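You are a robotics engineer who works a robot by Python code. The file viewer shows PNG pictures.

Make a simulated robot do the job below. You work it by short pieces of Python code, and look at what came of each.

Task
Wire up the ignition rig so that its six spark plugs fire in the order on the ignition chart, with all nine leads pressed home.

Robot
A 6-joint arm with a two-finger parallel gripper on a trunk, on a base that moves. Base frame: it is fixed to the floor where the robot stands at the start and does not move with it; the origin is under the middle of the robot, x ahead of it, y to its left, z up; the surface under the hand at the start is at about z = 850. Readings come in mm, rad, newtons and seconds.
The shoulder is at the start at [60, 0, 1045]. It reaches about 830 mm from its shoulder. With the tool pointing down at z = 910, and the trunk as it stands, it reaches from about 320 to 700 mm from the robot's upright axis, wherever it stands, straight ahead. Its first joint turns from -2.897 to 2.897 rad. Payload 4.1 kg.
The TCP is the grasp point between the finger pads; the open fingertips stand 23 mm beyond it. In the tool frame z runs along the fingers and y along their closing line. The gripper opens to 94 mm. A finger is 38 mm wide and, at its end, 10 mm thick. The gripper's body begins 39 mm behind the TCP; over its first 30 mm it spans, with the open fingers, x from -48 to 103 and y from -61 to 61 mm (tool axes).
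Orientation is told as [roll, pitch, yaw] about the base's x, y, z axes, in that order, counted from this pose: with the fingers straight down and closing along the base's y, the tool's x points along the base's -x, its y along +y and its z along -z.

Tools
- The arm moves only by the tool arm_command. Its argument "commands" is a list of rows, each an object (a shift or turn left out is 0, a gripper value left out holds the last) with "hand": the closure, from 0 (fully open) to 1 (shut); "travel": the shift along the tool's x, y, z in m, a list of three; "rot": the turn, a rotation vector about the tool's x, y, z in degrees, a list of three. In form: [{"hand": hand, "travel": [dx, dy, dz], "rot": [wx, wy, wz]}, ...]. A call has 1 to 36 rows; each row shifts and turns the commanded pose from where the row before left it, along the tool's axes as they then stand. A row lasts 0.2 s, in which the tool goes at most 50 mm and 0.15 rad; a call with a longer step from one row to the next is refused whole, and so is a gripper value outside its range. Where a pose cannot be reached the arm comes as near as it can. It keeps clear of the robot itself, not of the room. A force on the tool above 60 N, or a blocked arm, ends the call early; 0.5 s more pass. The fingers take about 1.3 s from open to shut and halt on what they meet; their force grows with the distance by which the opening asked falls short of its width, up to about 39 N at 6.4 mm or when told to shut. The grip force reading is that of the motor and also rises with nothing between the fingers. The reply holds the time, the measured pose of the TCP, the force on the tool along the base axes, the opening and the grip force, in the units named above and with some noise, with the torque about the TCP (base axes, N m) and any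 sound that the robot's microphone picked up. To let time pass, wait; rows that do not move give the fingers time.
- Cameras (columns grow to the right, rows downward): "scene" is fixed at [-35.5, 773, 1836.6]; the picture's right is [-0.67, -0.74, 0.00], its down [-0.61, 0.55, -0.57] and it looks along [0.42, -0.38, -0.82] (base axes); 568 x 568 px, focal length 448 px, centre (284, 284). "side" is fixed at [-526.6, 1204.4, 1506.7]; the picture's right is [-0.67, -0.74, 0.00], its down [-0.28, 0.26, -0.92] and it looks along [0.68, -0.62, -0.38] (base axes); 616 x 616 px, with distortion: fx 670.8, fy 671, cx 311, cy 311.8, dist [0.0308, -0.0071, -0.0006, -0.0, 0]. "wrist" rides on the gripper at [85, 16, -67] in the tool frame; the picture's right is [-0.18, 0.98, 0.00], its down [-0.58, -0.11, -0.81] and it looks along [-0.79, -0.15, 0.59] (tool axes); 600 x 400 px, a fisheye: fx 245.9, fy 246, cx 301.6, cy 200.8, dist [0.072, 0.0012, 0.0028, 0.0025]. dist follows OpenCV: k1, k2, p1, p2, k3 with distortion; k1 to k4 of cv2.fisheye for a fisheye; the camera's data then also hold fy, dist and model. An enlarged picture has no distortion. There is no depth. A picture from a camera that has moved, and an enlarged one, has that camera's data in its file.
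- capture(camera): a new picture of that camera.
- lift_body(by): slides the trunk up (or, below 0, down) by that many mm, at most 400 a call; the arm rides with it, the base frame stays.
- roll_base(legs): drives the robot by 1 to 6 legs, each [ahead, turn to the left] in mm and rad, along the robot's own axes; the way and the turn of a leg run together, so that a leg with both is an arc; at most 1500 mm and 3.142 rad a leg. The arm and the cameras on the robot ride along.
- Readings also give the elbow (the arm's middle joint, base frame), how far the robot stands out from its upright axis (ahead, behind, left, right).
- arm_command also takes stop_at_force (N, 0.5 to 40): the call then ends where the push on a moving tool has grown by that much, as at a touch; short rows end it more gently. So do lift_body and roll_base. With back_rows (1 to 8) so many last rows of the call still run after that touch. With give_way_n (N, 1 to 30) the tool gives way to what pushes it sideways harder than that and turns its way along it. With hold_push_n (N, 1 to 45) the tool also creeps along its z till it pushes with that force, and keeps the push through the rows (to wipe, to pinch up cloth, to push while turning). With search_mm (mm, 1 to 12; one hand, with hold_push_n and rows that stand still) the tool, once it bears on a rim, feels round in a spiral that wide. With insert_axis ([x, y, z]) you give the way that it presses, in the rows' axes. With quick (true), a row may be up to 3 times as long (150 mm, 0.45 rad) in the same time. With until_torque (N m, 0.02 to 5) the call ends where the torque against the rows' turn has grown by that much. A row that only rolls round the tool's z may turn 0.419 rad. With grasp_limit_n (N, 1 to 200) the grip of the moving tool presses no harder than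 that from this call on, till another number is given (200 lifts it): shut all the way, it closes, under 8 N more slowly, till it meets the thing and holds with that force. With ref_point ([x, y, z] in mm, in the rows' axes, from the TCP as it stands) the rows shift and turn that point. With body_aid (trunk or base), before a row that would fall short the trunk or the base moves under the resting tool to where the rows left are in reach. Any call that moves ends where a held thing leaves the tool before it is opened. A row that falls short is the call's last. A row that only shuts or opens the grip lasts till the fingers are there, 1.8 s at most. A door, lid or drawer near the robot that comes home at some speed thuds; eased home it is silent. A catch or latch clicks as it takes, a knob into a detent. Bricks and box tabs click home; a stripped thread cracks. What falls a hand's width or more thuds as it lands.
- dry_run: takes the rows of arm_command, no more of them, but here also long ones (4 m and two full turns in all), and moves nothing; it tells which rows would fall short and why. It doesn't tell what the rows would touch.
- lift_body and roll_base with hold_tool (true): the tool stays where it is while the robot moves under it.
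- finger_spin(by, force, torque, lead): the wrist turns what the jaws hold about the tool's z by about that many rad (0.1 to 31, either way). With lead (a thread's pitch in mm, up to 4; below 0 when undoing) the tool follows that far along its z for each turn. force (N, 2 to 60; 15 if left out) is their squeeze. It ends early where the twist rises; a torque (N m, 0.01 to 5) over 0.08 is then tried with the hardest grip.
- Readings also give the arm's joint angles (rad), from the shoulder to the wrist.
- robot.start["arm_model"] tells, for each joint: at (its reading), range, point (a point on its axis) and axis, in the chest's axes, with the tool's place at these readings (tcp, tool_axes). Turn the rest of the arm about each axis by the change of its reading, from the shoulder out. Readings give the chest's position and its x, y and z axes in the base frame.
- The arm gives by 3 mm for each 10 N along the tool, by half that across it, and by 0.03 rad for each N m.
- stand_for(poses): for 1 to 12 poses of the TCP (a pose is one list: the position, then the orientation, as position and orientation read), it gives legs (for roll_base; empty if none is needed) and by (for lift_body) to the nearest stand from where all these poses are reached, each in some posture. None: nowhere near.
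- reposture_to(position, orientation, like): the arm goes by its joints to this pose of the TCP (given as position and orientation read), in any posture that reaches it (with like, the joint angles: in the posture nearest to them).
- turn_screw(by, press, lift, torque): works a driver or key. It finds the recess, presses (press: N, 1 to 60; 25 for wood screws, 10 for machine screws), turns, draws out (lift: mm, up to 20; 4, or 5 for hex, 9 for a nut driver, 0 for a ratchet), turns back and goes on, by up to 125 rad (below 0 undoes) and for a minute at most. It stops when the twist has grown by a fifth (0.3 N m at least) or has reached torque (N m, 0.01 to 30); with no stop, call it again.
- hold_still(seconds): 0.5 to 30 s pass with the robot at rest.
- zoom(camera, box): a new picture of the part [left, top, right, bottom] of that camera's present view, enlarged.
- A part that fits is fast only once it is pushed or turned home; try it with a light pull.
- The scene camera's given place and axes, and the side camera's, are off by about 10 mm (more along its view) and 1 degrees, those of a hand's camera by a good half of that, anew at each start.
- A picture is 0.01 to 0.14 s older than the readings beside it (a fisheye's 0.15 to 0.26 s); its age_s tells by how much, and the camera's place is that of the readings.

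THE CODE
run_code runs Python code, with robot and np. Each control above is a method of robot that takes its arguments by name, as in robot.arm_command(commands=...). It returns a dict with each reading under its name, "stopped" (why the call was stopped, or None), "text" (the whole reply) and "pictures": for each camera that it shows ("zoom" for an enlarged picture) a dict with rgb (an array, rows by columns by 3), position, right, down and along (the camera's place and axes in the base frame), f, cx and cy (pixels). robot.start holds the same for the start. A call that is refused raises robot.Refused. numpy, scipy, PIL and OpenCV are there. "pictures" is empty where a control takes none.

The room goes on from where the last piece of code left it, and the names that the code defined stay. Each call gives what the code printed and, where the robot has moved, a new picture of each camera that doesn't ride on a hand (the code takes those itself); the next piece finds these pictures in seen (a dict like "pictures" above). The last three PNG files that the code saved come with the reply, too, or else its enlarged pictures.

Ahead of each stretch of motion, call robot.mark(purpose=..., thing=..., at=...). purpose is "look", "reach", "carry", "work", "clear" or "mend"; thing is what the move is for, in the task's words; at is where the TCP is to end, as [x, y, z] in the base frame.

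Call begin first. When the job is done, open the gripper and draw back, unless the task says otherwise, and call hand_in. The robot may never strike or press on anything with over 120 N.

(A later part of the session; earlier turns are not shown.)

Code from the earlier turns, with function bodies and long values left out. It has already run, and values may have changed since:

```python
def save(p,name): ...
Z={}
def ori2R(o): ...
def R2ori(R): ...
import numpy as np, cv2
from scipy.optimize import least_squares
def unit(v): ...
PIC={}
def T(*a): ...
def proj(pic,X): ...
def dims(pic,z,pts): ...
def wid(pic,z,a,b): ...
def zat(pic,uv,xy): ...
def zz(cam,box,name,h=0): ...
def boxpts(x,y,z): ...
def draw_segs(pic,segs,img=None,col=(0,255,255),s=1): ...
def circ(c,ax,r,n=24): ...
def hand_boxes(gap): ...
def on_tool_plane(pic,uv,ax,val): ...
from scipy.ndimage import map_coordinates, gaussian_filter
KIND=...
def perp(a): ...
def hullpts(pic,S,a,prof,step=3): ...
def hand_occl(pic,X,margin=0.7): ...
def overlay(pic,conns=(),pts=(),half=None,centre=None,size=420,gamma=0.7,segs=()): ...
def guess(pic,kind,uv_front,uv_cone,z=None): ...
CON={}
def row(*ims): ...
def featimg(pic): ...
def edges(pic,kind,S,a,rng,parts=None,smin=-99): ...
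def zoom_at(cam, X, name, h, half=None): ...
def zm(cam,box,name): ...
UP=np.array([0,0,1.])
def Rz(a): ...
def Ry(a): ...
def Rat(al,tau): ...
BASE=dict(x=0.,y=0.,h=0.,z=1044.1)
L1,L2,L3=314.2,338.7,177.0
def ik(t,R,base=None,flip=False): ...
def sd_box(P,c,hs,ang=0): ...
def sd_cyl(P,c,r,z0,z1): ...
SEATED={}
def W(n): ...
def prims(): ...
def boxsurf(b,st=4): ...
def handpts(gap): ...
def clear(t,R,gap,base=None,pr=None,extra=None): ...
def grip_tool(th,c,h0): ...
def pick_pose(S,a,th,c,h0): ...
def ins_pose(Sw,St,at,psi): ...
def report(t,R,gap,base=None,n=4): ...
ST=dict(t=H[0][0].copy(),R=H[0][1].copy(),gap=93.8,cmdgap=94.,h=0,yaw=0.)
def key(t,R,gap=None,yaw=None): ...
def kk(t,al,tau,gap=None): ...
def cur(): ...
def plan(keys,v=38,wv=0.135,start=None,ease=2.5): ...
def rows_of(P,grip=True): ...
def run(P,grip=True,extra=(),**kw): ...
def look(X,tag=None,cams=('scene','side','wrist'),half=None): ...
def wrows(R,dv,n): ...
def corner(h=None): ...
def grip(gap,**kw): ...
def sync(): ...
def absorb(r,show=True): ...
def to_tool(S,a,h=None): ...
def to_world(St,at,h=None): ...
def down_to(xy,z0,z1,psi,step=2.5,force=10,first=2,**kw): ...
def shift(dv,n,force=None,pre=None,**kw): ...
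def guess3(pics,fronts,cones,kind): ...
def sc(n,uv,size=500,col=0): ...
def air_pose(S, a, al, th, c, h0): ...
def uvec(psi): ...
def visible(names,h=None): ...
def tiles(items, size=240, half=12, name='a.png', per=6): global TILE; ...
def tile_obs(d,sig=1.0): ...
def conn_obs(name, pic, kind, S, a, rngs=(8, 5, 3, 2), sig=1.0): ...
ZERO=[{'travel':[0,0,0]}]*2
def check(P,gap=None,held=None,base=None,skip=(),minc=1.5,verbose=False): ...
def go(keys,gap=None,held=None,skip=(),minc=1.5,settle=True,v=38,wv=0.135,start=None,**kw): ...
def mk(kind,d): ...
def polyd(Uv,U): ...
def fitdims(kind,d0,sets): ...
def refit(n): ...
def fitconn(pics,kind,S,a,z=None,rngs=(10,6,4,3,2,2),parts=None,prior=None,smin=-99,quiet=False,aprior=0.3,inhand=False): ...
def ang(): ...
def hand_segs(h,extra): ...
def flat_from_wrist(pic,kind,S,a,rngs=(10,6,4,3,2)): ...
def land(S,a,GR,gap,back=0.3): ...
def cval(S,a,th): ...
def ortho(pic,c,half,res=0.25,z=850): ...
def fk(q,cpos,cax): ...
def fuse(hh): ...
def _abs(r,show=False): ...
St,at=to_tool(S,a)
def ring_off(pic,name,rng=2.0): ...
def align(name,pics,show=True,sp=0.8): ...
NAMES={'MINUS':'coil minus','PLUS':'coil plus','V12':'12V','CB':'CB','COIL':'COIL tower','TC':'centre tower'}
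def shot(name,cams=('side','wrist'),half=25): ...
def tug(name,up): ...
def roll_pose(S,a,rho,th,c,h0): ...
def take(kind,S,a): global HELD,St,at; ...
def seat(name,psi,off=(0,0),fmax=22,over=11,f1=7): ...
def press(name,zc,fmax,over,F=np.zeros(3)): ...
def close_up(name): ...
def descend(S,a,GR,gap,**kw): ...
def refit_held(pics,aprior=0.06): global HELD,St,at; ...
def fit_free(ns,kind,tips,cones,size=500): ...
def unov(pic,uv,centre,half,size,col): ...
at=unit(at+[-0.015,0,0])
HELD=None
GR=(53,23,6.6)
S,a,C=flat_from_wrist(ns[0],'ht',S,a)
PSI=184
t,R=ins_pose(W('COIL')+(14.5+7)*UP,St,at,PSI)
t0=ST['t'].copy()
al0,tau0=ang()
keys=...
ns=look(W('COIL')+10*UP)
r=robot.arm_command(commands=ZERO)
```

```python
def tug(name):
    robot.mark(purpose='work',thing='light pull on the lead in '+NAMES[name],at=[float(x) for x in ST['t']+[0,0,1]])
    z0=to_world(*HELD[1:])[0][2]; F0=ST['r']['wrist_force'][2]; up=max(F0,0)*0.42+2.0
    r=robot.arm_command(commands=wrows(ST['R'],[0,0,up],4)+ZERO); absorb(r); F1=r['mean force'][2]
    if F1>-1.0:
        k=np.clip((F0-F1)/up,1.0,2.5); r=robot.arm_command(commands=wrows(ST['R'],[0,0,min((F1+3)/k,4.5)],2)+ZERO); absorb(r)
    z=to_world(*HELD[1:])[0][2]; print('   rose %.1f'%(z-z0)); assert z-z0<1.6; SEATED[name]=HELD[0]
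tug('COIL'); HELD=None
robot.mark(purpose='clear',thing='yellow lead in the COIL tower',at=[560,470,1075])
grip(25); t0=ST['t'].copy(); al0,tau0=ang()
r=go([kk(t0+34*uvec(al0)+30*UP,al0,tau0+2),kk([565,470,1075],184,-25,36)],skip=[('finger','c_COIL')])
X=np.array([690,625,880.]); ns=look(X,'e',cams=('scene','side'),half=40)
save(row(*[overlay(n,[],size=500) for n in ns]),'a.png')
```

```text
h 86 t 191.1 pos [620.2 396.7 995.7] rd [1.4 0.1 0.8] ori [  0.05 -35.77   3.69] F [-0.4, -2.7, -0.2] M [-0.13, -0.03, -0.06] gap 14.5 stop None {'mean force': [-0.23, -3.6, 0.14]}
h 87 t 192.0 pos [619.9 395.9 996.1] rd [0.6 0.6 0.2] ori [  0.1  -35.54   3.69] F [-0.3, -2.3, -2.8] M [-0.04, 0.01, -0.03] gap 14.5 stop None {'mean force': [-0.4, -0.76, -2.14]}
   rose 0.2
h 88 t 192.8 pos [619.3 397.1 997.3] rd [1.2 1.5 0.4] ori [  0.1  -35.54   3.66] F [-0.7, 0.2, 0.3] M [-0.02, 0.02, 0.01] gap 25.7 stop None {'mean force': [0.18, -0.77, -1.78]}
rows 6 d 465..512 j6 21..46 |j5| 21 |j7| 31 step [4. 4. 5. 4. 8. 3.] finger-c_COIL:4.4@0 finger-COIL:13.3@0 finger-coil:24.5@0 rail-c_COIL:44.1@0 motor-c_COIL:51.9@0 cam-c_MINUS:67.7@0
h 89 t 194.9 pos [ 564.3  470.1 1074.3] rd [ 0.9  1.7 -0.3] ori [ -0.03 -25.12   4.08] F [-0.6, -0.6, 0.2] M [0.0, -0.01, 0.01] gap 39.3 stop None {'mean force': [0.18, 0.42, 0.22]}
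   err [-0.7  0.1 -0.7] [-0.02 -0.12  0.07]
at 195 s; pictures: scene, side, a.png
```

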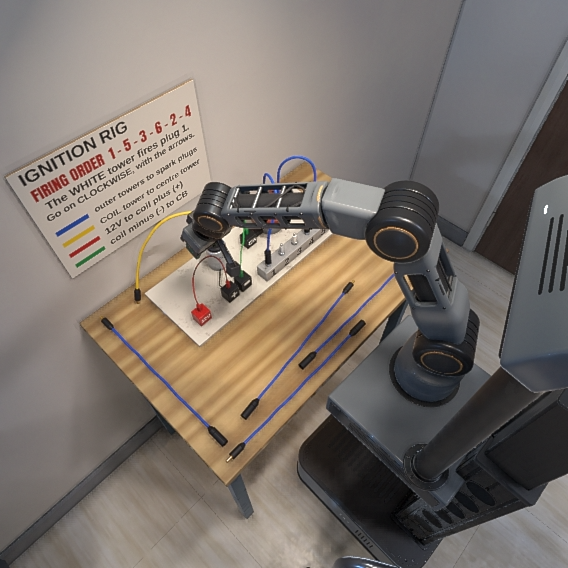

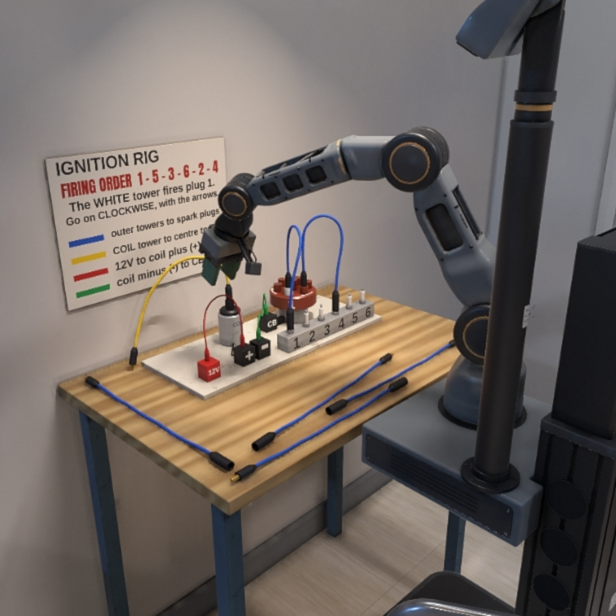

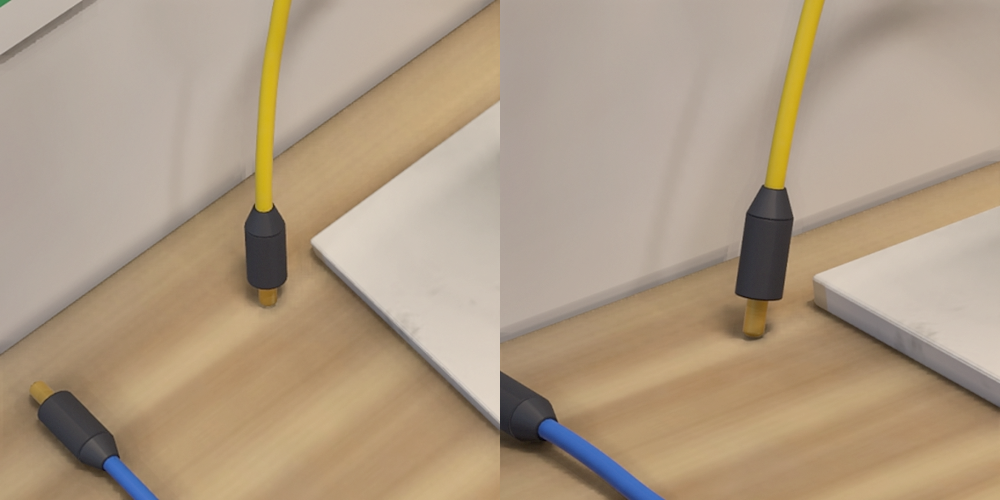

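```python
S,a=fit_free(ns,'ht',[(267,302),(754,335)],[(264,208),(775,187)])
from scipy.ndimage import distance_transform_edt
ARCH={}
def cone_top(n):
    k=SEATED[n]; return W(n)+UP*(KIND[k]['L']+10-(29.2 if k=='boot' else 0))
def cmask(pic,col):
    im=Z[pic]['rgb'].astype(float); r,g,b=im[...,0],im[...,1],im[...,2]
    return {'blue':(b>1.45*r+8)&(b>g+12)&(b>45),'yellow':(b<0.36*g)&(g>0.72*r)&(r>80),'red':(r>1.9*g)&(r>110)&(b>0.8*g),'green':(g>1.5*r)&(g>1.2*b)&(g>70)}[col]
def fit_arch(n1,n2,col='blue',pics=None,L=357,N=20):
    A,B=cone_top(n1),cone_top(n2); key_=(n1,n2); sl=L/N
    if key_ in ARCH: P=ARCH[key_].copy()
    else:
        u=np.linspace(0,1,N+1); sp=np.linalg.norm((B-A)[:2]); P=A+(B-A)*((1-np.cos(np.pi*u))/2)[:,None]+UP*(np.sin(np.pi*u)*np.sqrt(max(L*L-sp*sp*1.3,100))*0.45)[:,None]
    DT={p:gaussian_filter(distance_transform_edt(~cmask(p,col)),1) for p in (pics or [])}
    def f(x,wd,sc_):
        Q=np.vstack([A,x.reshape(-1,3),B]); E=np.vstack([A-UP*sl,Q,B-UP*sl]); E[0]=A-UP*sl*0.5+(Q[1]-A)*0; c=E[2:]-2*E[1:-1]+E[:-2]; c[0]=(Q[1]-A-UP*sl)*1.4; c[-1]=(Q[-2]-B-UP*sl)*1.4
        r=[c.ravel()*0.6,(np.linalg.norm(np.diff(Q,axis=0),axis=1)-sl)*3]
        M=np.vstack([Q[1:-1],(Q[1:]+Q[:-1])/2])
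        for p,dt in DT.items():
            U=proj(p,M); d=map_coordinates(dt,[U[:,1],U[:,0]],order=1,mode='nearest'); r.append(wd*sc_*np.sqrt(np.log1p((d/sc_)**2)+1e-9))
        return np.concatenate(r)
    for wd,sc_ in([(0,5)] if key_ not in ARCH else [])+([(0.15,15),(0.4,5)] if pics else []):
        P[1:-1]=least_squares(f,P[1:-1].ravel(),args=(wd,sc_),max_nfev=40).x.reshape(-1,3)
    ARCH[key_]=P; i=P[:,2].argmax(); print(key_,'apex',P[i].round(0)); return P
def arch_pics():
    h=ST['h']; zz('scene',[190,120,350,280],'sa%d'%h,h); zz('side',[195,195,375,375],'da%d'%h,h); return ['sa%d'%h,'da%d'%h]
def show_arches(pics,name='b.png'):
    save(row(*[overlay(p,pts=np.vstack(list(ARCH.values())),size=520) for p in pics]),name)
PIC['tmpA']=PIC['tmp2']; pics=arch_pics()
fit_arch('P4','T4',pics=['tmp2',pics[1]]); fit_arch('P1','T1',pics=['tmp2',pics[1]]); fit_arch('V12','PLUS','red',pics,L=232,N=14)
show_arches(['tmp2',pics[1]],'a.png')
GR=(55,24,9)
for al in(150,170,190,210):
    t,R,U=air_pose(S,a,al,*GR); report(t,R,34); print('   ',np.degrees(R2ori(R)).round(0))
```

```text
len 52.2
ht S [686.8 625.2 864.3] a [-0.093  0.309 -0.946] az 106.8 n [84, 137] med 0.25 
('P4', 'T4') apex [ 582.  162. 1128.]
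('P1', 'T1') apex [ 576.  278. 1118.]
('V12', 'PLUS') apex [ 545.  487. 1016.]
 t [673. 624. 899.] d 650 q [-33.  77.  24. -16.  60.  73.] [(9.0, 'finger', 'board'), (15.3, 'finger', 'table'), (36.7, 'finger', 'wall'), (46.3, 'rail', 'wall')]
    [ 14. -21. -35.]
 t [670. 618. 897.] d 617 q [-30.  63.  51. -11.  36.  54.] [(1.4, 'finger', 'board'), (11.6, 'finger', 'table'), (43.5, 'rail', 'board'), (43.9, 'finger', 'wall')]
    [ 19. -25. -18.]
 t [670. 612. 895.] d 598 q [-27.  60.  60.  10.  23.  17.] [(-3.5, 'finger', 'board'), (8.5, 'finger', 'table'), (31.5, 'cam', 'board'), (35.5, 'rail', 'board')]
    [ 22. -31.  -2.]
 t [672. 606. 893.] d 593 q [-24.  60.  62.  44.  24. -33.] [(-5.7, 'finger', 'board'), (2.0, 'cam', 'V12'), (6.3, 'finger', 'table'), (11.7, 'cam', 'c_V12')]
    [ 23. -37.  16.]
at 195 s; pictures: a.png
```

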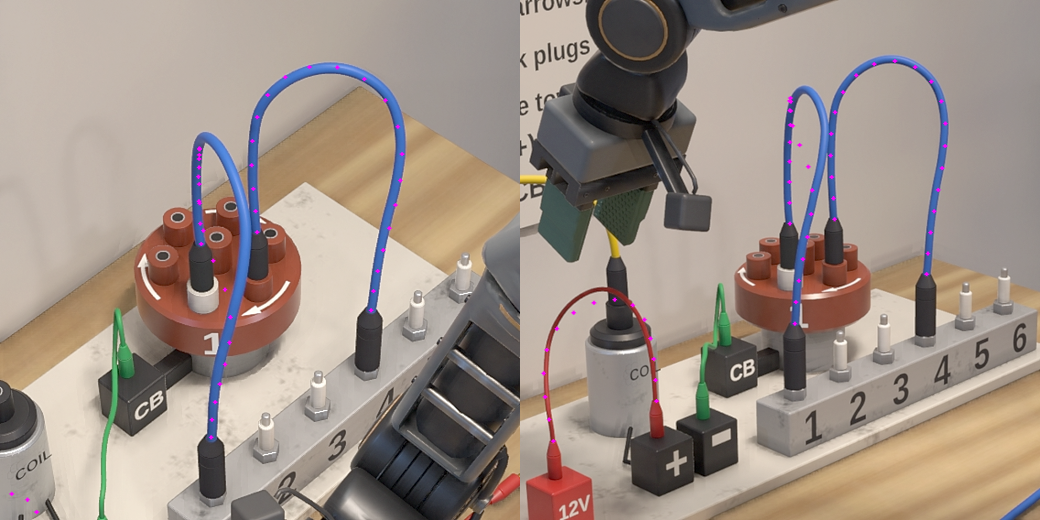

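```python
def soft(P,gap=None,held=None,base=None,skipa=()):
    w={}
    for i,p in enumerate(P):
        R=ori2R(p[3:6]); t=p[:3]; q,d,el=ik(t,R,base); parts={k:v[::2]@R.T+t for k,v in handpts(p[6] if gap is None else gap).items()}
        wc=t-L3*R[:,2]; parts['wrist']=wc[None]
        if el is not None: parts['fore']=np.linspace(wc,el,14)
        if held: parts['held']=np.array([held[1]+s*held[2] for s in np.linspace(-40,KIND[held[0]]['tip'],10)])@R.T+t
        for n,A in ARCH.items():
            if n in skipa: continue
            A2=np.vstack([A,(A[1:]+A[:-1])/2])
            for k,X in parts.items():
                dd=np.linalg.norm(X[:,None]-A2[None],axis=-1).min()-{'wrist':45,'fore':34,'held':7}.get(k,0)-3.5
                if dd<w.get((n,k),(1e9,))[0]: w[(n,k)]=(dd,i)
    print('   soft:',' '.join('%s%s-%s:%.0f@%d'%(k[0][0],k[0][1],k[1],v[0],v[1]) for k,v in sorted(w.items(),key=lambda kv:kv[1][0])[:7])); return w
GR=(55,26,13); AL=170; t,R,U=air_pose(S,a,AL,*GR); report(t,R,30)
keys=[kk([605,600,1010],176,-25,36),key(t+34*U+16*UP,R,36)]
P=plan(keys); soft(P)
robot.mark(purpose='reach',thing='yellow lead free plug',at=[float(x) for x in t])
r=go(keys)
ns0=ns; ns=look(S-10*a,'e',cams=('side','wrist'),half=55)
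S1,a1=fitconn(ns+ns0[:1],'ht',S,a,rngs=(8,5,3,2),aprior=0.05); print((S1-S).round(1))
save(row(*[overlay(n,[('ht',S1,a1)],size=400,centre=S-10*a,half=36) for n in ns]),'a.png')
```

```text
t [674. 617. 899.] d 620 q [-30.  64.  49. -11.  37.  53.] [(2.9, 'finger', 'board'), (13.5, 'finger', 'table'), (40.4, 'finger', 'wall'), (44.8, 'rail', 'board')]
   soft: V12PLUS-finger:27@2 V12PLUS-rail:38@8 V12PLUS-neck:45@9 V12PLUS-wrist:50@9 V12PLUS-fore:59@9 V12PLUS-cam:86@9 V12PLUS-motor:93@9
rows 9 d 511..605 j6 33..55 |j5| 20 |j7| 58 step [3. 7. 9. 3. 9. 5.] finger-board:22.3@9 finger-table:33.4@9 rail-c_V12:57.6@9 rail-V12:61.7@9 rail-board:65.5@9 finger-wall:72.7@9
h 90 t 197.2 pos [639.9 621.1 919.1] rd [0.8 0.5 0.2] ori [ 18.87 -25.34 -18.22] F [-0.2, -1.5, -0.4] M [0.01, 0.0, -0.02] gap 36.4 stop None {'mean force': [-0.26, 0.11, -0.48]}
   err [-1.2 -0.1 -0.2] [0.07 0.04 0.12]
ht S [687.6 624.6 864. ] a [-0.084  0.3   -0.95 ] az 105.6 n [63, 248, 84] med 0.33 
[ 0.8 -0.6 -0.3]
at 197 s; pictures: scene, side, a.png
```

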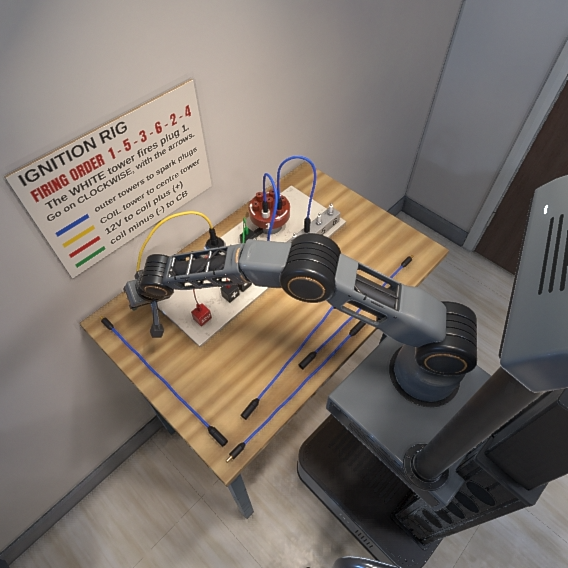

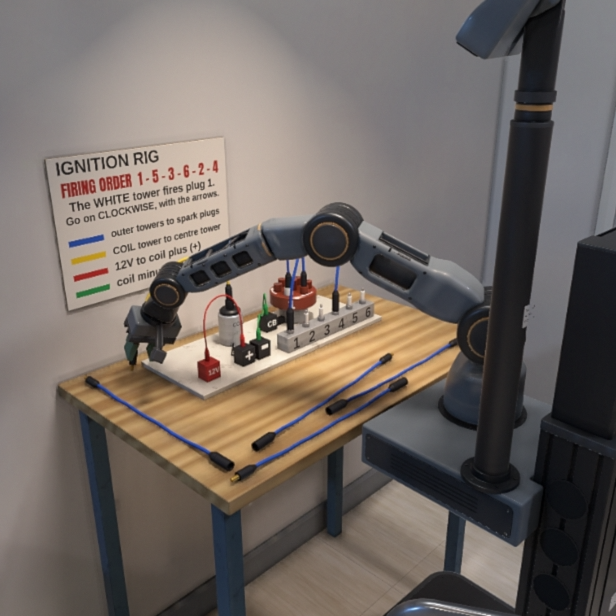

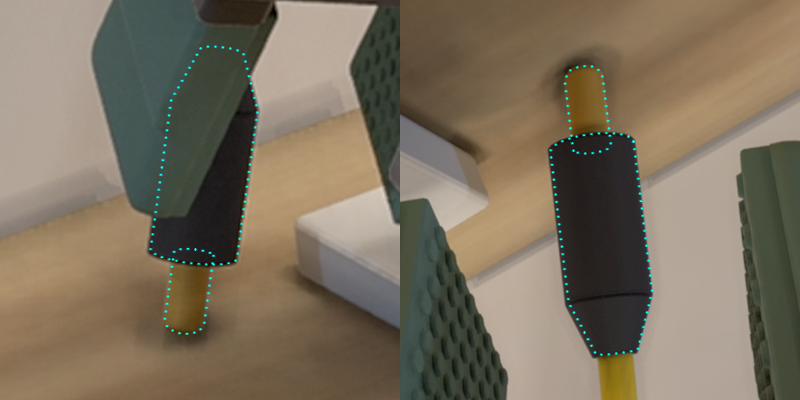

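```python
S=(S+S1)/2; a=unit(a+a1); t,R,U=air_pose(S,a,AL,*GR)
r=go([key(t,R,26)],v=12); take('ht',S,a); print(HELD)
PSI=244.2; t,R=ins_pose(W('TC')+(14.5+7)*UP,St,at,PSI)
robot.mark(purpose='carry',thing='yellow lead plug to the centre tower',at=[float(x) for x in t])
r=robot.lift_body(by=110); absorb(r); print(BASE)
keys=[kk([610,535,1085],182,-30),kk([580,405,1148],205,-35),kk([640,295,1162],235,-35),kk([672,212,1135],250,-35),kk(t+[8,-2,40],246,-35),key(t,R)]
P=plan(keys); print(check(P,gap=14.6,held=HELD)); soft(P,gap=14.6,held=HELD)
t2,R2=ins_pose(W('TC'),St,at,PSI); report(t2,R2,21)
```

```text
rows 6 d 594..620 j6 33..37 |j5| 14 |j7| 58 step [1. 2. 3. 1. 1. 1.] finger-board:4.4@6 finger-table:13.9@6 finger-wall:40.6@6 rail-board:44.6@6 motor-wall:53.5@6 rail-c_V12:56.6@0
h 91 t 198.9 pos [677.  615.9 898.3] rd [ 1.5  1.6 -0.3] ori [ 18.74 -25.3  -18.13] F [0.0, 0.1, -0.1] M [-0.01, 0.01, -0.01] gap 26.6 stop None {'mean force': [-0.13, -0.11, -0.25]}
   err [ 2.3 -0.8 -0.1] [0.24 0.37 0.25]
h 92 t 199.9 pos [676.9 615.8 898.1] rd [ 1.5  1.9 -0.1] ori [ 18.48 -25.78 -18.03] F [0.2, 0.3, -0.4] M [0.01, -0.02, -0.01] gap 14.2 stop None {'mean force': [0.04, -0.14, -0.05]}
('ht', array([ 8.361,  0.   , 35.813]), array([0.567, 0.   , 0.824]))
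h 93 t 201.8 pos [ 676.2  616.6 1007. ] rd [1.3 1.1 0.2] ori [ 18.41 -25.73 -17.98] F [0.2, 0.2, 0.5] M [0.04, 0.01, 0.04] gap 14.2 stop None {}
{'x': 5.1, 'y': 250.6, 'h': 0.04110973203867299, 'z': 1156.3}
rows 19 d 460..621 j6 23..72 |j5| 42 |j7| 104 step [ 6.  7. 10. 17.  9. 27.] held-TC:7.0@19 finger-c_T4:8.2@19 finger-c_T1:16.7@19 held-c_T1:23.3@19 held-c_T4:23.3@19 finger-TC:27.0@19
True
   soft: P4T4-rail:-3@16 P4T4-neck:0@18 P4T4-finger:0@19 P4T4-motor:7@19 P1T1-finger:13@19 P4T4-cam:20@13 P4T4-held:24@19
 t [646. 191. 999.] d 559 q [  18.   52.   75.   43.   55. -106.] [(2.0, 'finger', 'c_T4'), (5.5, 'finger', 'c_T1'), (9.1, 'finger', 'TC'), (11.8, 'finger', 'T4')]
at 202 s; pictures: scene, side
```

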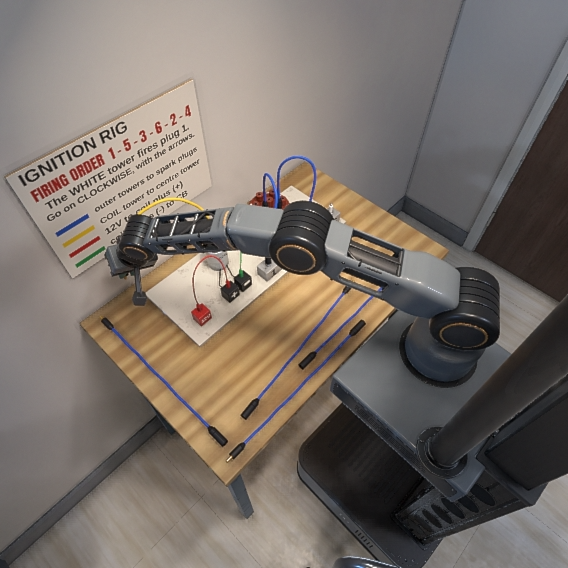

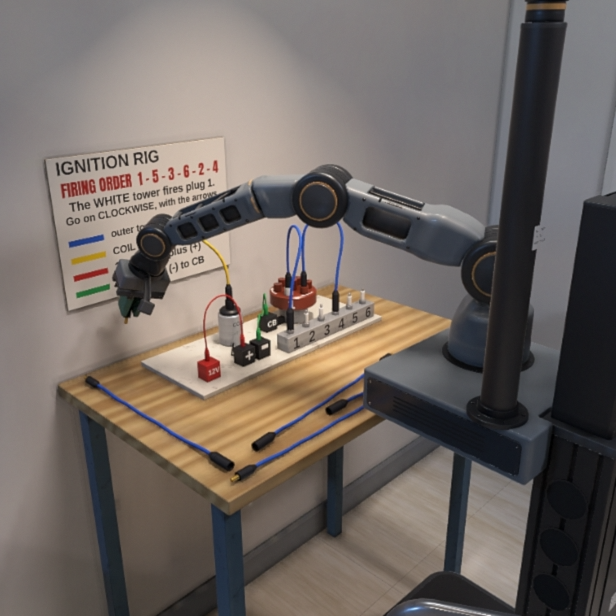

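```python
PSI=246.5; t,R=ins_pose(W('TC')+(14.5+7)*UP,St,at,PSI)
keys=[kk([610,535,1085],182,-28),kk([580,405,1148],205,-30),kk([640,295,1162],235,-34),kk([676,210,1135],252,-35),kk(t+[12,-4,42],248,-35),key(t,R)]
r=go(keys,gap=14.6,held=HELD,v=32)
ns=look(W('TC')+10*UP); refit_held(ns,aprior=0.04); d=align('TC',ns)
```

```text
rows 22 d 472..621 j6 30..75 |j5| 41 |j7| 106 step [ 5.  6.  9. 11.  8. 20.] held-TC:7.0@22 finger-c_T4:8.9@22 finger-c_T1:16.9@22 held-c_T1:23.2@22 held-c_T4:23.4@22 finger-TC:27.0@22
h 94 t 206.7 pos [ 644.6  190.6 1020.8] rd [1.1 0.6 0.7] ori [  0.39 -34.66  66.11] F [-0.2, 0.4, 0.4] M [0.01, -0.01, 0.04] gap 14.3 stop None {'mean force': [-0.23, -0.01, 0.0]}
   err [-1.9  0.   0.2] [ 0.24  0.25 -0.17]
ht S [650.  203.4 987.2] a [-0.038 -0.004 -0.999] az 185.3 n [33, 32, 129] med 0.25 ('tool', array([ 7.685,  0.04 , 35.578]), array([0.584, 0.028, 0.812]))
was [ 8.36  0.   35.81] [0.567 0.    0.824]
sc94 hole mm [-0.15 -0.15] tip mm [ 0.05 -0.52]
si94 hole mm [ 1. -2.] tip mm [0.15 0.23]
wr94 hole mm [1.05 0.55] tip mm [0.39 0.02]
hole_eff - W [-0.7  -0.02  1.04]  move [ 1.31 -0.34 -7.8 ]
at 207 s; pictures: scene, side, a.png
```

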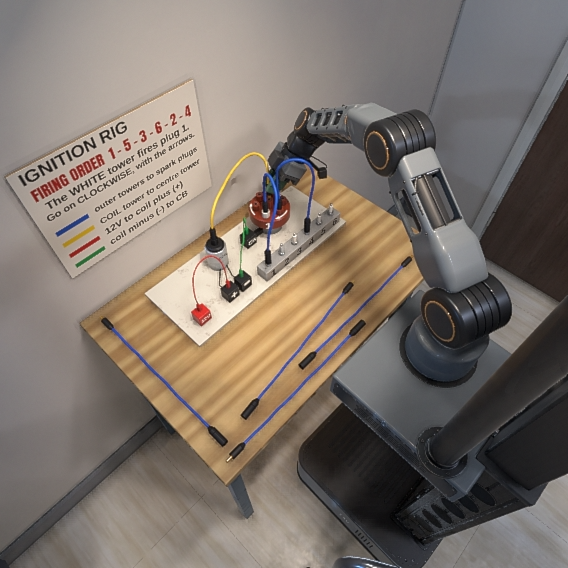

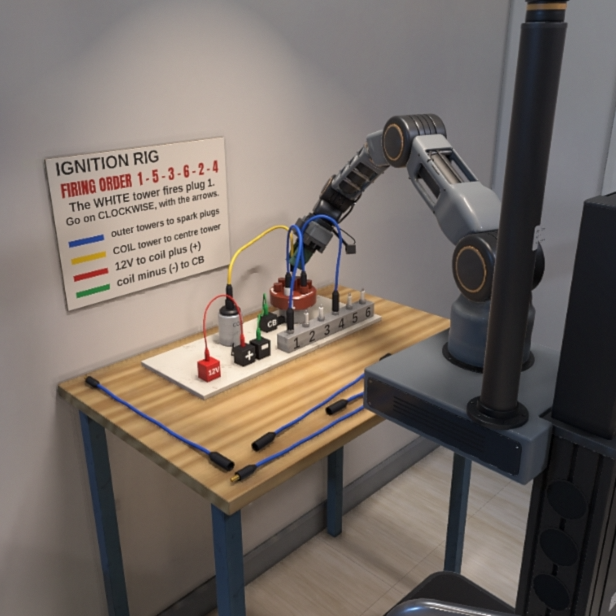

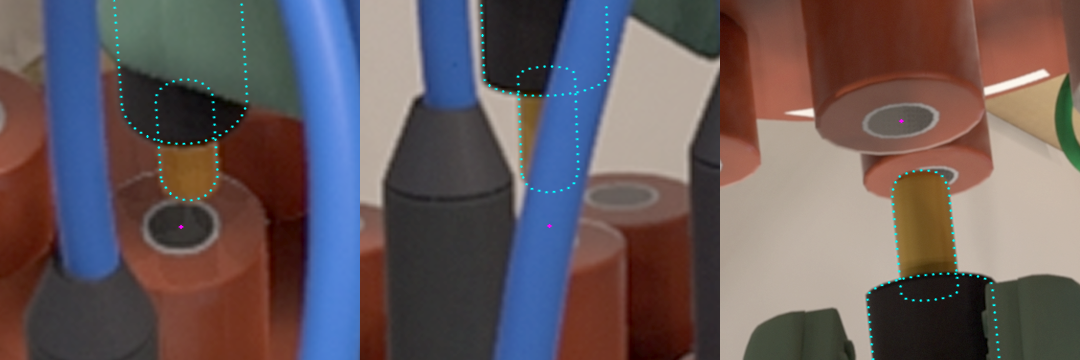

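```python
d=align('TC',[ns[0],ns[2]],show=False)
def press(name,zc,fmax,over,F=np.zeros(3)):
    k,St,at=HELD; zs=W(name)[2]-(29.2 if k=='boot' else 0); d=zc-zs+over
    pre=np.r_[np.clip(F[:2]*0.25,-1,1)*(np.abs(F[:2])>1.2),0]
    r=robot.arm_command(commands=wrows(ST['R'],pre+[0,0,-1.5],1)+wrows(ST['R'],[0,0,-d+1.5],int(np.ceil((d-1.5)/2.2)))+ZERO[:1],stop_at_force=fmax); absorb(r)
    print('   S',to_world(St,at)[0].round(1),'seat z target %.1f'%zs); return 'heard' in r
ok=seat('TC',PSI,off=d,fmax=23,over=10,f1=9); close_up('TC')
```

```text
sc94 hole mm [-0.15 -0.15] tip mm [ 0.05 -0.52]
wr94 hole mm [1.05 0.55] tip mm [0.39 0.02]
hole_eff - W [-0.34  0.64  0.39]  move [ 1.67  0.32 -8.45]
h 95 t 208.8 pos [ 645.6  189.9 1005.8] rd [ 1.3  0.1 -0.1] ori [  0.02 -35.81  66.32] F [1.0, -0.3, 4.1] M [0.08, -0.06, 0.02] gap 14.2 stop None {}
   err [-0.2 -0.3  1.1] [ 0.08 -0.02 -0.17]
   S [651.4 203.2 972.5]
h 96 t 210.7 pos [646.1 189.  998.2] rd [1.3 0.4 0.6] ori [ -0.43 -36.39  66.74] F [-2.2, 0.7, 19.8] M [0.23, 0.01, 0.08] gap 14.2 stop None {'heard': 'snap'}
   S [652.2 202.7 965. ] seat z target 964.9
at 211 s; pictures: scene, side, a.png
```

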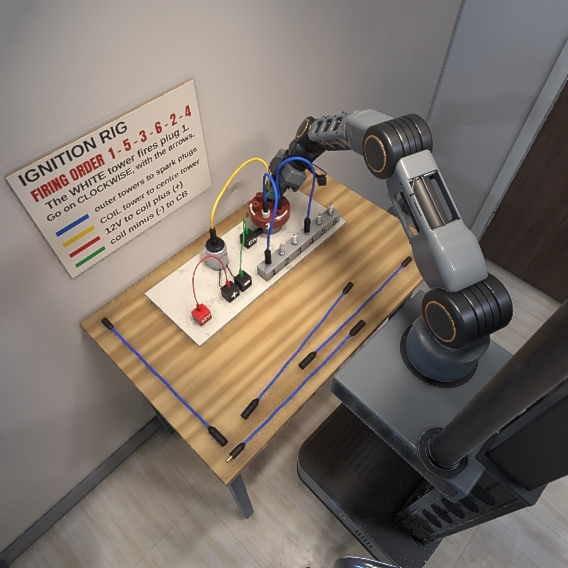

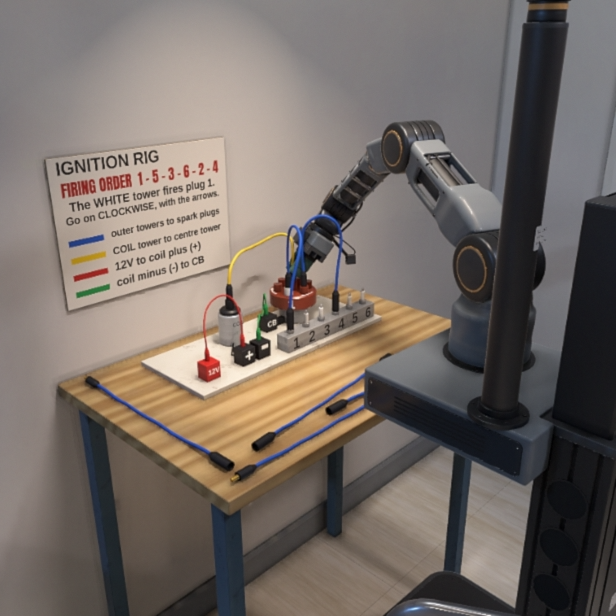

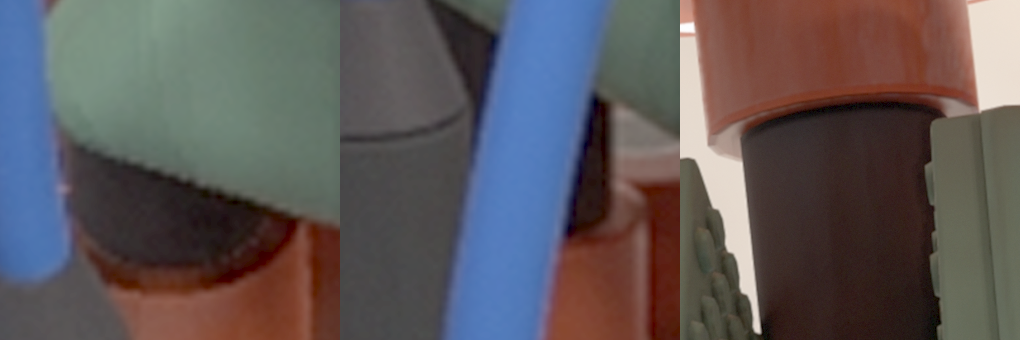

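```python
tug('TC')
for n in('Db','Cb','Eb','Fb'):
    S_,a_=refit(n); a_=unit([a_[0],a_[1],0]); S_[2]=858.4
    for th in(45,56):
        t,R,al=pick_pose(S_,a_,th,30,7.3); print(n,th,round(al),end=''); report(t,R,28,n=1)
for n,psis in(('P3',(150,158,166)),('P2',(162,)),('P6',(220,235)),('P5',(215,222))):
    for th in(45,56):
        for psi in psis:
            t,R=ins_pose(W(n)-29.2*UP,*grip_tool(th,30,7.3),psi); print(n,th,psi,end=''); report(t,R,24,n=3)
```

```text
h 97 t 212.0 pos [646.1 189.  998.4] rd [1.4 0.8 0.5] ori [ -0.27 -35.72  66.53] F [1.2, -1.2, -1.3] M [0.0, -0.06, -0.04] gap 14.2 stop None {'mean force': [1.85, -1.75, -0.81]}
h 98 t 212.9 pos [645.9 189.5 998.6] rd [1.6 0.4 0.4] ori [ -0.26 -35.66  66.58] F [1.4, -2.3, -1.7] M [-0.06, -0.1, -0.02] gap 14.2 stop None {'mean force': [2.11, -1.92, -2.13]}
   rose 0.2
Db 45 94 t [272. 409. 881.] d 266 q [ -6.  47. 145. 105.  47. -16.] [(1.1, 'finger', 'table')]
Db 56 94 t [273. 404. 880.] d 282 q [  1.  53. 142.  97.  57. -18.] [(1.1, 'finger', 'table')]
Cb 45 101 t [275. 585. 881.] d 349 q [-40.  48. 128. 117.  43.   5.] [(1.1, 'finger', 'table')]
Cb 56 101 t [276. 580. 880.] d 350 q [-35.  53. 128. 117.  56.  -1.] [(1.1, 'finger', 'table')]
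Eb 45 275 t [250. 277. 881.] d 276 q [-38.  47. 143. -63.  40.  12.] [(1.1, 'finger', 'table')]
Eb 56 275 t [250. 283. 880.] d 305 q [-43.  53. 137. -55.  50.  10.] [(1.1, 'finger', 'table')]
Fb 45 185 t [283. 685. 881.] d 581 q [-50.  70.  67.  32.  79.  31.] [(1.1, 'finger', 'table')]
Fb 56 185 t [289. 686. 880.] d 607 q [-48.  78.  56.  36.  92.  31.] [(1.1, 'finger', 'table')]
P3 45 150 t [513. 231. 942.] d 354 q [  -5.   37.  127. -130.   34.  163.] [(6.8, 'finger', 'P3'), (11.2, 'finger', 'P2'), (12.3, 'finger', 'row')]
P3 45 158 t [511. 228. 942.] d 343 q [  -2.   37.  129. -145.   33.  169.] [(6.8, 'finger', 'P3'), (12.3, 'finger', 'row'), (14.0, 'finger', 'P2')]
P3 45 166 t [510. 225. 942.] d 336 q [   2.   36.  131. -161.   32.  174.] [(6.8, 'finger', 'P3'), (12.3, 'finger', 'row'), (16.8, 'finger', 'P2')]
P3 56 150 t [514. 230. 948.] d 370 q [  -2.   34.  124. -111.   20.  142.] [(6.8, 'finger', 'P3'), (11.8, 'finger', 'P2'), (17.9, 'finger', 'row')]
P3 56 158 t [512. 227. 948.] d 361 q [   0.   33.  126. -129.   17.  150.] [(6.8, 'finger', 'P3'), (16.2, 'finger', 'P2'), (17.9, 'finger', 'row')]
P3 56 166 t [511. 224. 948.] d 356 q [   3.   33.  127. -150.   15.  162.] [(6.8, 'finger', 'P3'), (17.9, 'finger', 'row'), (18.3, 'finger', 'c_P4')]
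P2 45 162 t [507. 276. 942.] d 341 q [  -9.   36.  130. -142.   33.  168.] [(6.8, 'finger', 'P2'), (12.3, 'finger', 'row'), (12.9, 'finger', 'c_P1')]
P2 56 162 t [508. 276. 948.] d 359 q [  -7.   33.  126. -125.   18.  149.] [(6.8, 'finger', 'P2'), (12.9, 'finger', 'c_P1'), (17.9, 'finger', 'row')]
P6 45 220 t [526.  56. 942.] d 466 q [  40.   48.  102.   72.   46. -137.] [(6.8, 'finger', 'P6'), (12.3, 'finger', 'row'), (23.5, 'finger', 'P5')]
P6 45 235 t [530.  52. 942.] d 504 q [  40.   52.   92.   58.   56. -135.] [(6.8, 'finger', 'P6'), (12.3, 'finger', 'row'), (27.7, 'finger', 'P5')]
P6 56 220 t [526.  56. 948.] d 469 q [  36.   45.  101.   58.   39. -122.] [(6.8, 'finger', 'P6'), (17.9, 'finger', 'row'), (23.5, 'finger', 'P5')]
P6 56 235 t [530.  52. 948.] d 500 q [  37.   49.   93.   48.   49. -125.] [(6.8, 'finger', 'P6'), (17.9, 'finger', 'row'), (27.7, 'finger', 'P5')]
P5 45 215 t [521. 107. 942.] d 424 q [  34.   43.  112.   86.   41. -144.] [(6.8, 'finger', 'P5'), (12.3, 'finger', 'row'), (12.6, 'finger', 'P6')]
P5 45 222 t [523. 105. 942.] d 441 q [  35.   45.  108.   78.   44. -141.] [(6.8, 'finger', 'P5'), (9.1, 'finger', 'P6'), (12.3, 'finger', 'row')]
P5 56 215 t [522. 108. 948.] d 431 q [  30.   40.  110.   70.   32. -125.] [(6.8, 'finger', 'P5'), (13.5, 'finger', 'P6'), (17.9, 'finger', 'row')]
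P5 56 222 t [523. 105. 948.] d 444 q [  31.   42.  107.   63.   36. -125.] [(6.8, 'finger', 'P5'), (9.4, 'finger', 'P6'), (17.9, 'finger', 'row')]
at 213 s; pictures: scene, side
```

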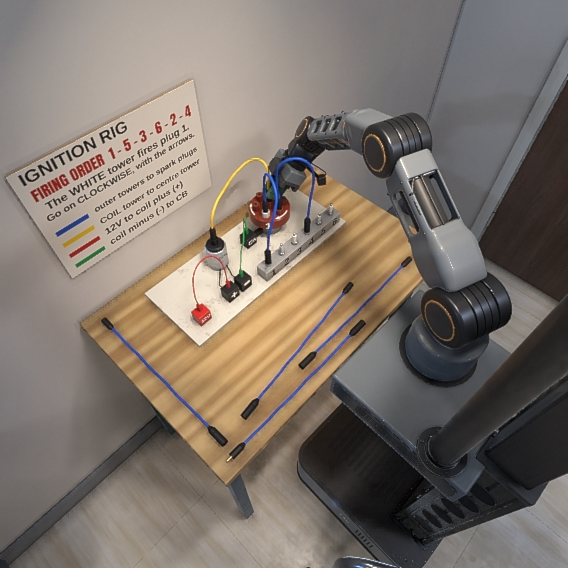

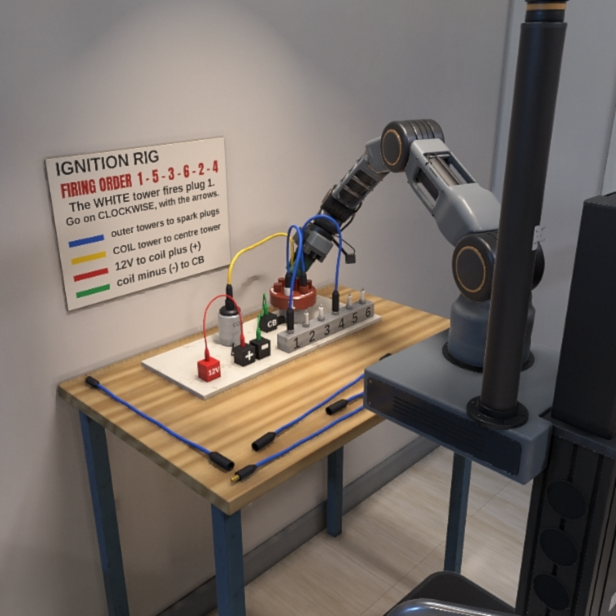

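```python
HELD=None; t0=ST['t'].copy(); al0,tau0=ang()
S,a=CON['Db']; a=unit([a[0],a[1],0]); S=np.r_[S[:2],858.4]; GR=(56,30,7.3)
t,R,al=pick_pose(S,a,*GR)
keys=[kk(t0+42*uvec(al0+4)+24*UP,al0+2,tau0),kk([590,70,1050],240,-25,26),kk([440,130,1020],195,0,30),kk([335,330,965],120,38),kk(t+[10,-3,48],al+3,GR[0]-2),kk(t+[0,0,20],al,GR[0])]
st=cur(); st[6]=21.5; P=plan(keys,start=st); print(check(P,skip=[('finger','c_TC')])); soft(P)
print(robot.dry_run(commands=rows_of(P))['text'])
```

```text
rows 28 d 268..565 j6 39..64 |j5| 96 |j7| 110 step [ 3.  7.  9. 14.  6. 12.] finger-c_T4:2.4@0 finger-c_TC:2.7@1 finger-c_T1:5.4@0 finger-TC:9.1@0 finger-T4:11.2@0 finger-T6:11.2@0
True
   soft: P4T4-rail:0@0 P4T4-finger:1@0 P4T4-motor:7@0 P1T1-finger:10@0 P4T4-neck:11@0 P4T4-wrist:23@0 P4T4-fore:26@0
every row is in reach
at 213 s; pictures: scene, side
```

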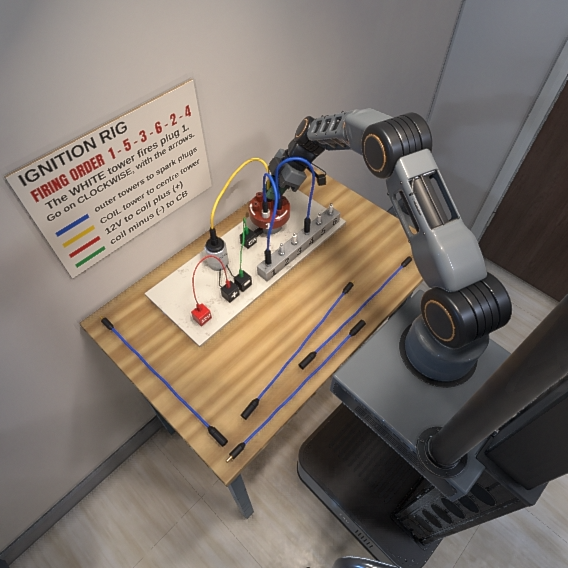

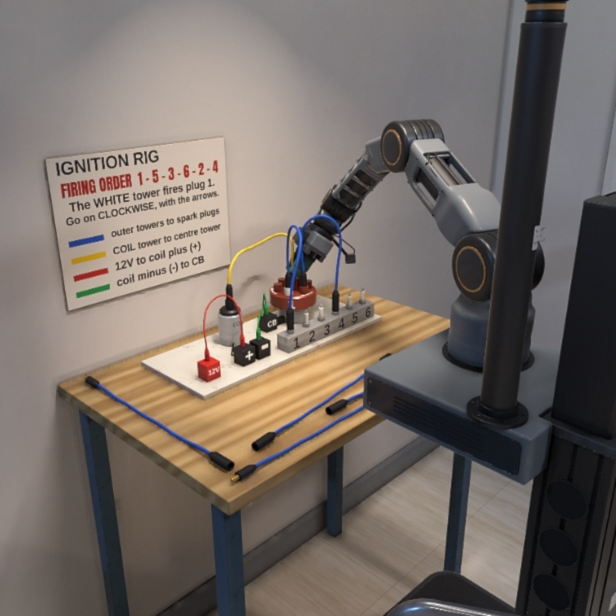

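```python
robot.mark(purpose='clear',thing='yellow lead in the centre tower',at=[590,70,1050])
grip(21.5)
robot.mark(purpose='reach',thing='blue lead boot for spark plug 3',at=[float(x) for x in t])
r=go(keys,skip=[('finger','c_TC'),('finger','c_T4')])
ns=look(S-20*a,'e',cams=('wrist',),half=70); S,a,C=flat_from_wrist(ns[0],'boot',S,a)
pics=arch_pics(); fit_arch('COIL','TC','yellow',pics); ARCH.pop(('P1','T1')); fit_arch('P1','T1',pics=pics); fit_arch('P4','T4',pics=pics)
save(row(overlay(ns[0],[('boot',S,a)],size=420),*[overlay(p,pts=np.vstack(list(ARCH.values())),size=420) for p in pics]),'a.png')
```

```text
h 99 t 213.7 pos [644.8 189.9 999.3] rd [ 1.3 -0.2  0.1] ori [ -0.36 -35.66  66.56] F [0.1, 0.9, -0.4] M [0.02, -0.03, -0.04] gap 21.3 stop None {'mean force': [0.79, -1.03, -1.52]}
rows 28 d 268..565 j6 39..64 |j5| 95 |j7| 110 step [ 3.  7.  9. 14.  6. 12.] finger-c_T4:1.5@0 finger-c_TC:2.0@0 finger-c_T1:4.4@0 finger-TC:9.4@0 finger-T4:11.7@0 finger-T6:12.2@0
h 100 t 219.8 pos [273.4 403.7 899.8] rd [2.4 0.9 0.4] ori [ -0.28  56.35 -85.7 ] F [-1.1, -0.6, -0.4] M [0.04, 0.02, 0.0] gap 29.5 stop None {'mean force': [0.1, 0.25, -0.32]}
   err [ 0.8 -0.   0. ] [0.33 0.18 0.05]
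flat [270.8 441.5 858.4] fit z 861.2 len 42.5 az 94.2 shift [ 1.2 -0.5  0. ]
('COIL', 'TC') apex [ 695.  193. 1068.]
('P1', 'T1') apex [ 575.  279. 1118.]
('P4', 'T4') apex [ 581.  165. 1128.]
at 220 s; pictures: scene, side, a.png
```

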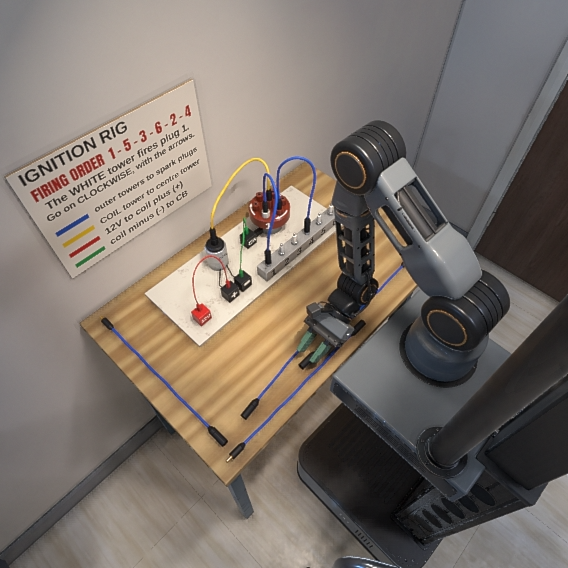

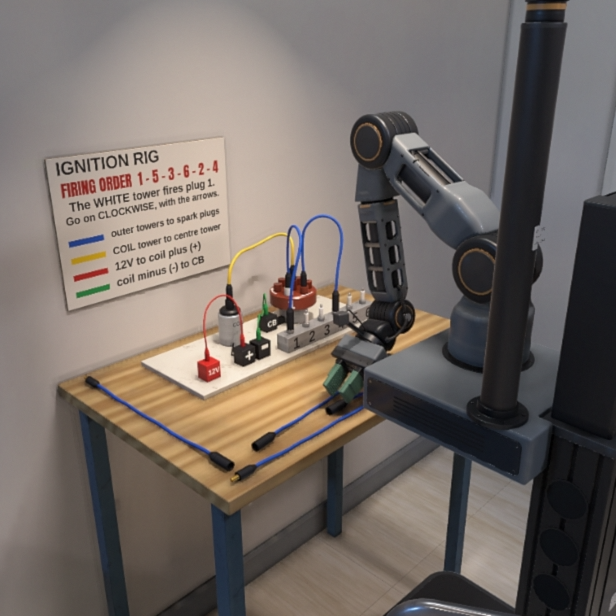

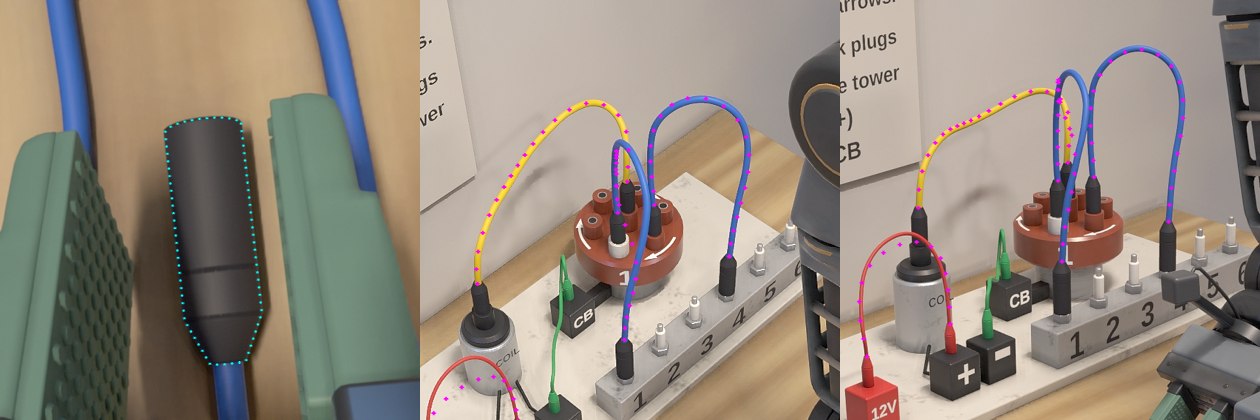

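```python
descend(S,a,GR,25); take('boot',S,a); print(HELD)
PSI=151; t,R=ins_pose(W('P3')+9*UP,St,at,PSI); t0=ST['t'].copy(); al0,tau0=ang()
robot.mark(purpose='carry',thing='blue lead boot to spark plug 3',at=[float(x) for x in t])
keys=[kk(t0+[28,-8,42],al0+2,tau0-8),kk([410,300,985],122,8),kk(t+[-35,18,18],PSI-2,-26),key(t,R)]
soft(plan(keys),gap=16.2,held=HELD)
r=go(keys,gap=16.2,held=HELD,skip=[('held','table')])
ns=look(W('P3')+12*UP); refit_held(ns[1:],aprior=0.03); d=align('P3',ns[1:]); save(Z['w%d'%ST['h']],'b.png')
```

```text
rows 6 d 272..283 j6 57..57 |j5| 97 |j7| 18 step [0. 1. 1. 1. 0. 1.] finger-table:1.1@6 motor-table:16.1@6 rail-table:30.0@6 neck-table:46.9@6 wrist-table:78.7@6 fore-table:92.7@6
h 101 t 221.6 pos [272.3 401.9 879.9] rd [0.5 0.4 1. ] ori [  0.14  56.   -85.37] F [0.1, 0.6, -0.6] M [-0.02, -0.01, 0.01] gap 25.5 stop None {'mean force': [-0.03, 0.06, -0.16]}
   err [-1.3 -1.3  0.2] [ 0.01 -0.08  0.36]
corner [271.7 410.3 851.3] c,h0,y (np.float64(31.2), np.float64(7.1), np.float64(1.6))
h 102 t 222.4 pos [272.2 402.  880.1] rd [0.5 0.4 0.8] ori [  0.16  56.07 -85.84] F [-0.9, 0.4, 0.2] M [0.02, -0.02, 0.0] gap 16.4 stop None {'mean force': [-0.14, 0.15, 0.09]}
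('boot', array([ 4.286,  0.   , 44.886]), array([0.559, 0.   , 0.829]))
   soft: P1T1-rail:19@16 P4T4-finger:28@17 P1T1-neck:31@17 P4T4-held:39@17 P1T1-finger:47@14 P4T4-rail:50@17 P4T4-motor:50@17
rows 17 d 274..364 j6 17..57 |j5| 97 |j7| 125 step [ 1.  9.  3. 26.  6. 22.] held-table:0.1@0 finger-table:1.5@0 held-P3:9.6@17 motor-table:16.3@0 finger-P2:26.7@17 finger-P3:27.3@17
h 103 t 226.3 pos [514.7 231.8 988.2] rd [1.4 0.9 0.2] ori [  0.23 -34.09 -28.88] F [-0.1, -0.2, -0.2] M [0.02, 0.01, 0.01] gap 16.3 stop None {'mean force': [0.08, -0.2, -0.36]}
   err [1.4 2.  1.1] [ 0.12 -0.18  0.25]
boot S [530.5 223.8 949.9] a [-0.003  0.006 -1.   ] az 119.4 n [12, 113] med 0.1 ('tool', array([ 6.841,  0.468, 41.667]), array([0.565, 0.   , 0.825]))
was [ 4.29  0.   44.89] [0.559 0.    0.829]
si103 hole mm [-0.25 -0.49] tip mm [-2.15  0.14]
wr103 hole mm [-0.67 -0.16] tip mm [ 0.47 -0.07]
hole_eff - W [-1.2  -0.72  0.19]  move [  0.67  -4.8  -11.2 ]
at 227 s; pictures: scene, side, a.png, b.png
```

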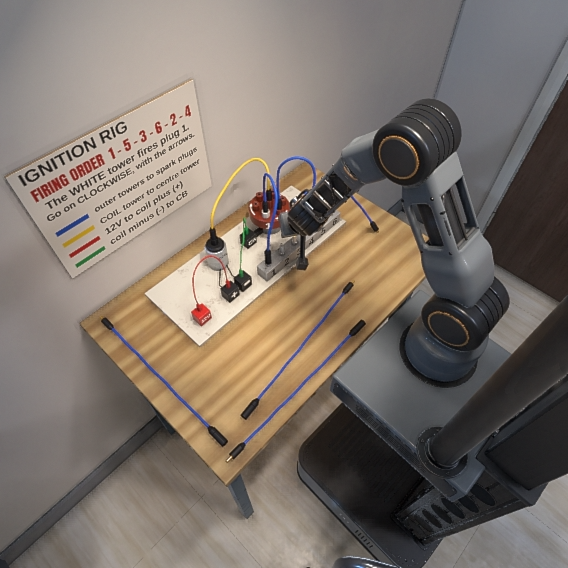

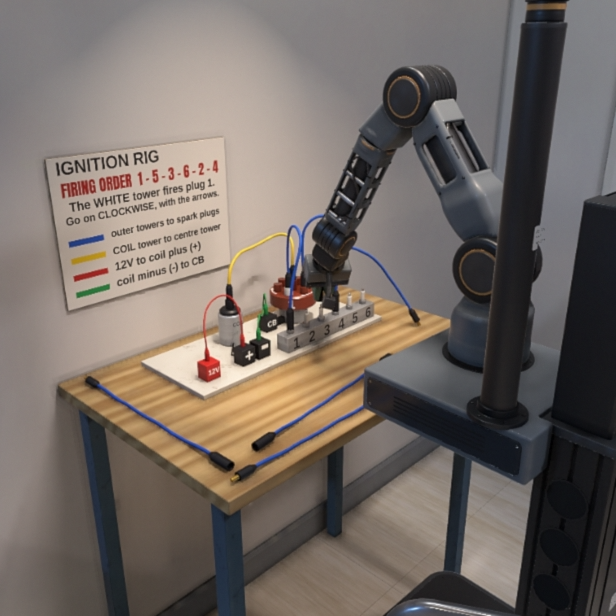

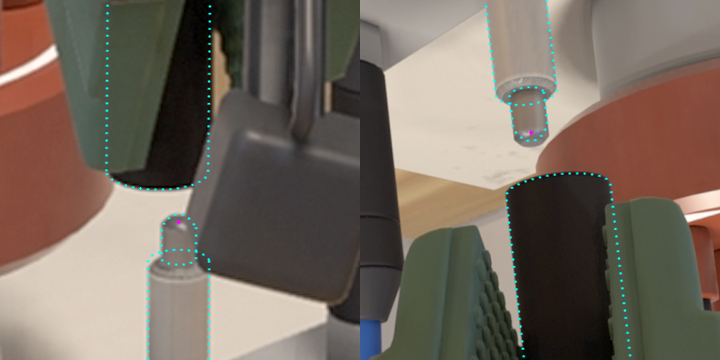

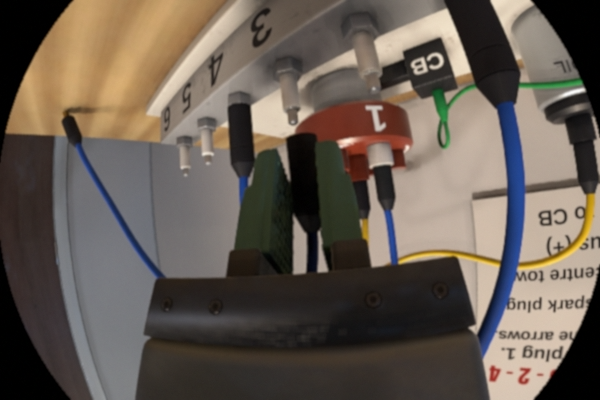

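```python
St=np.array([4.286,0.2,44.886]); at=unit([0.559,0,0.829]); HELD=('boot',St,at)
print(to_world(St,at)[0],W('P3'))
save(row(*[overlay(n,[('boot',*to_world(St,at)),('plug',W('P3')+0.6*UP,UP)],centre=W('P3')+10*UP,half=25,size=450,gamma=0.5) for n in ns[1:]]),'a.png')
```

```text
[533.836 221.7   948.625] [532.166 219.323 938.477]
at 227 s; pictures: a.png
```

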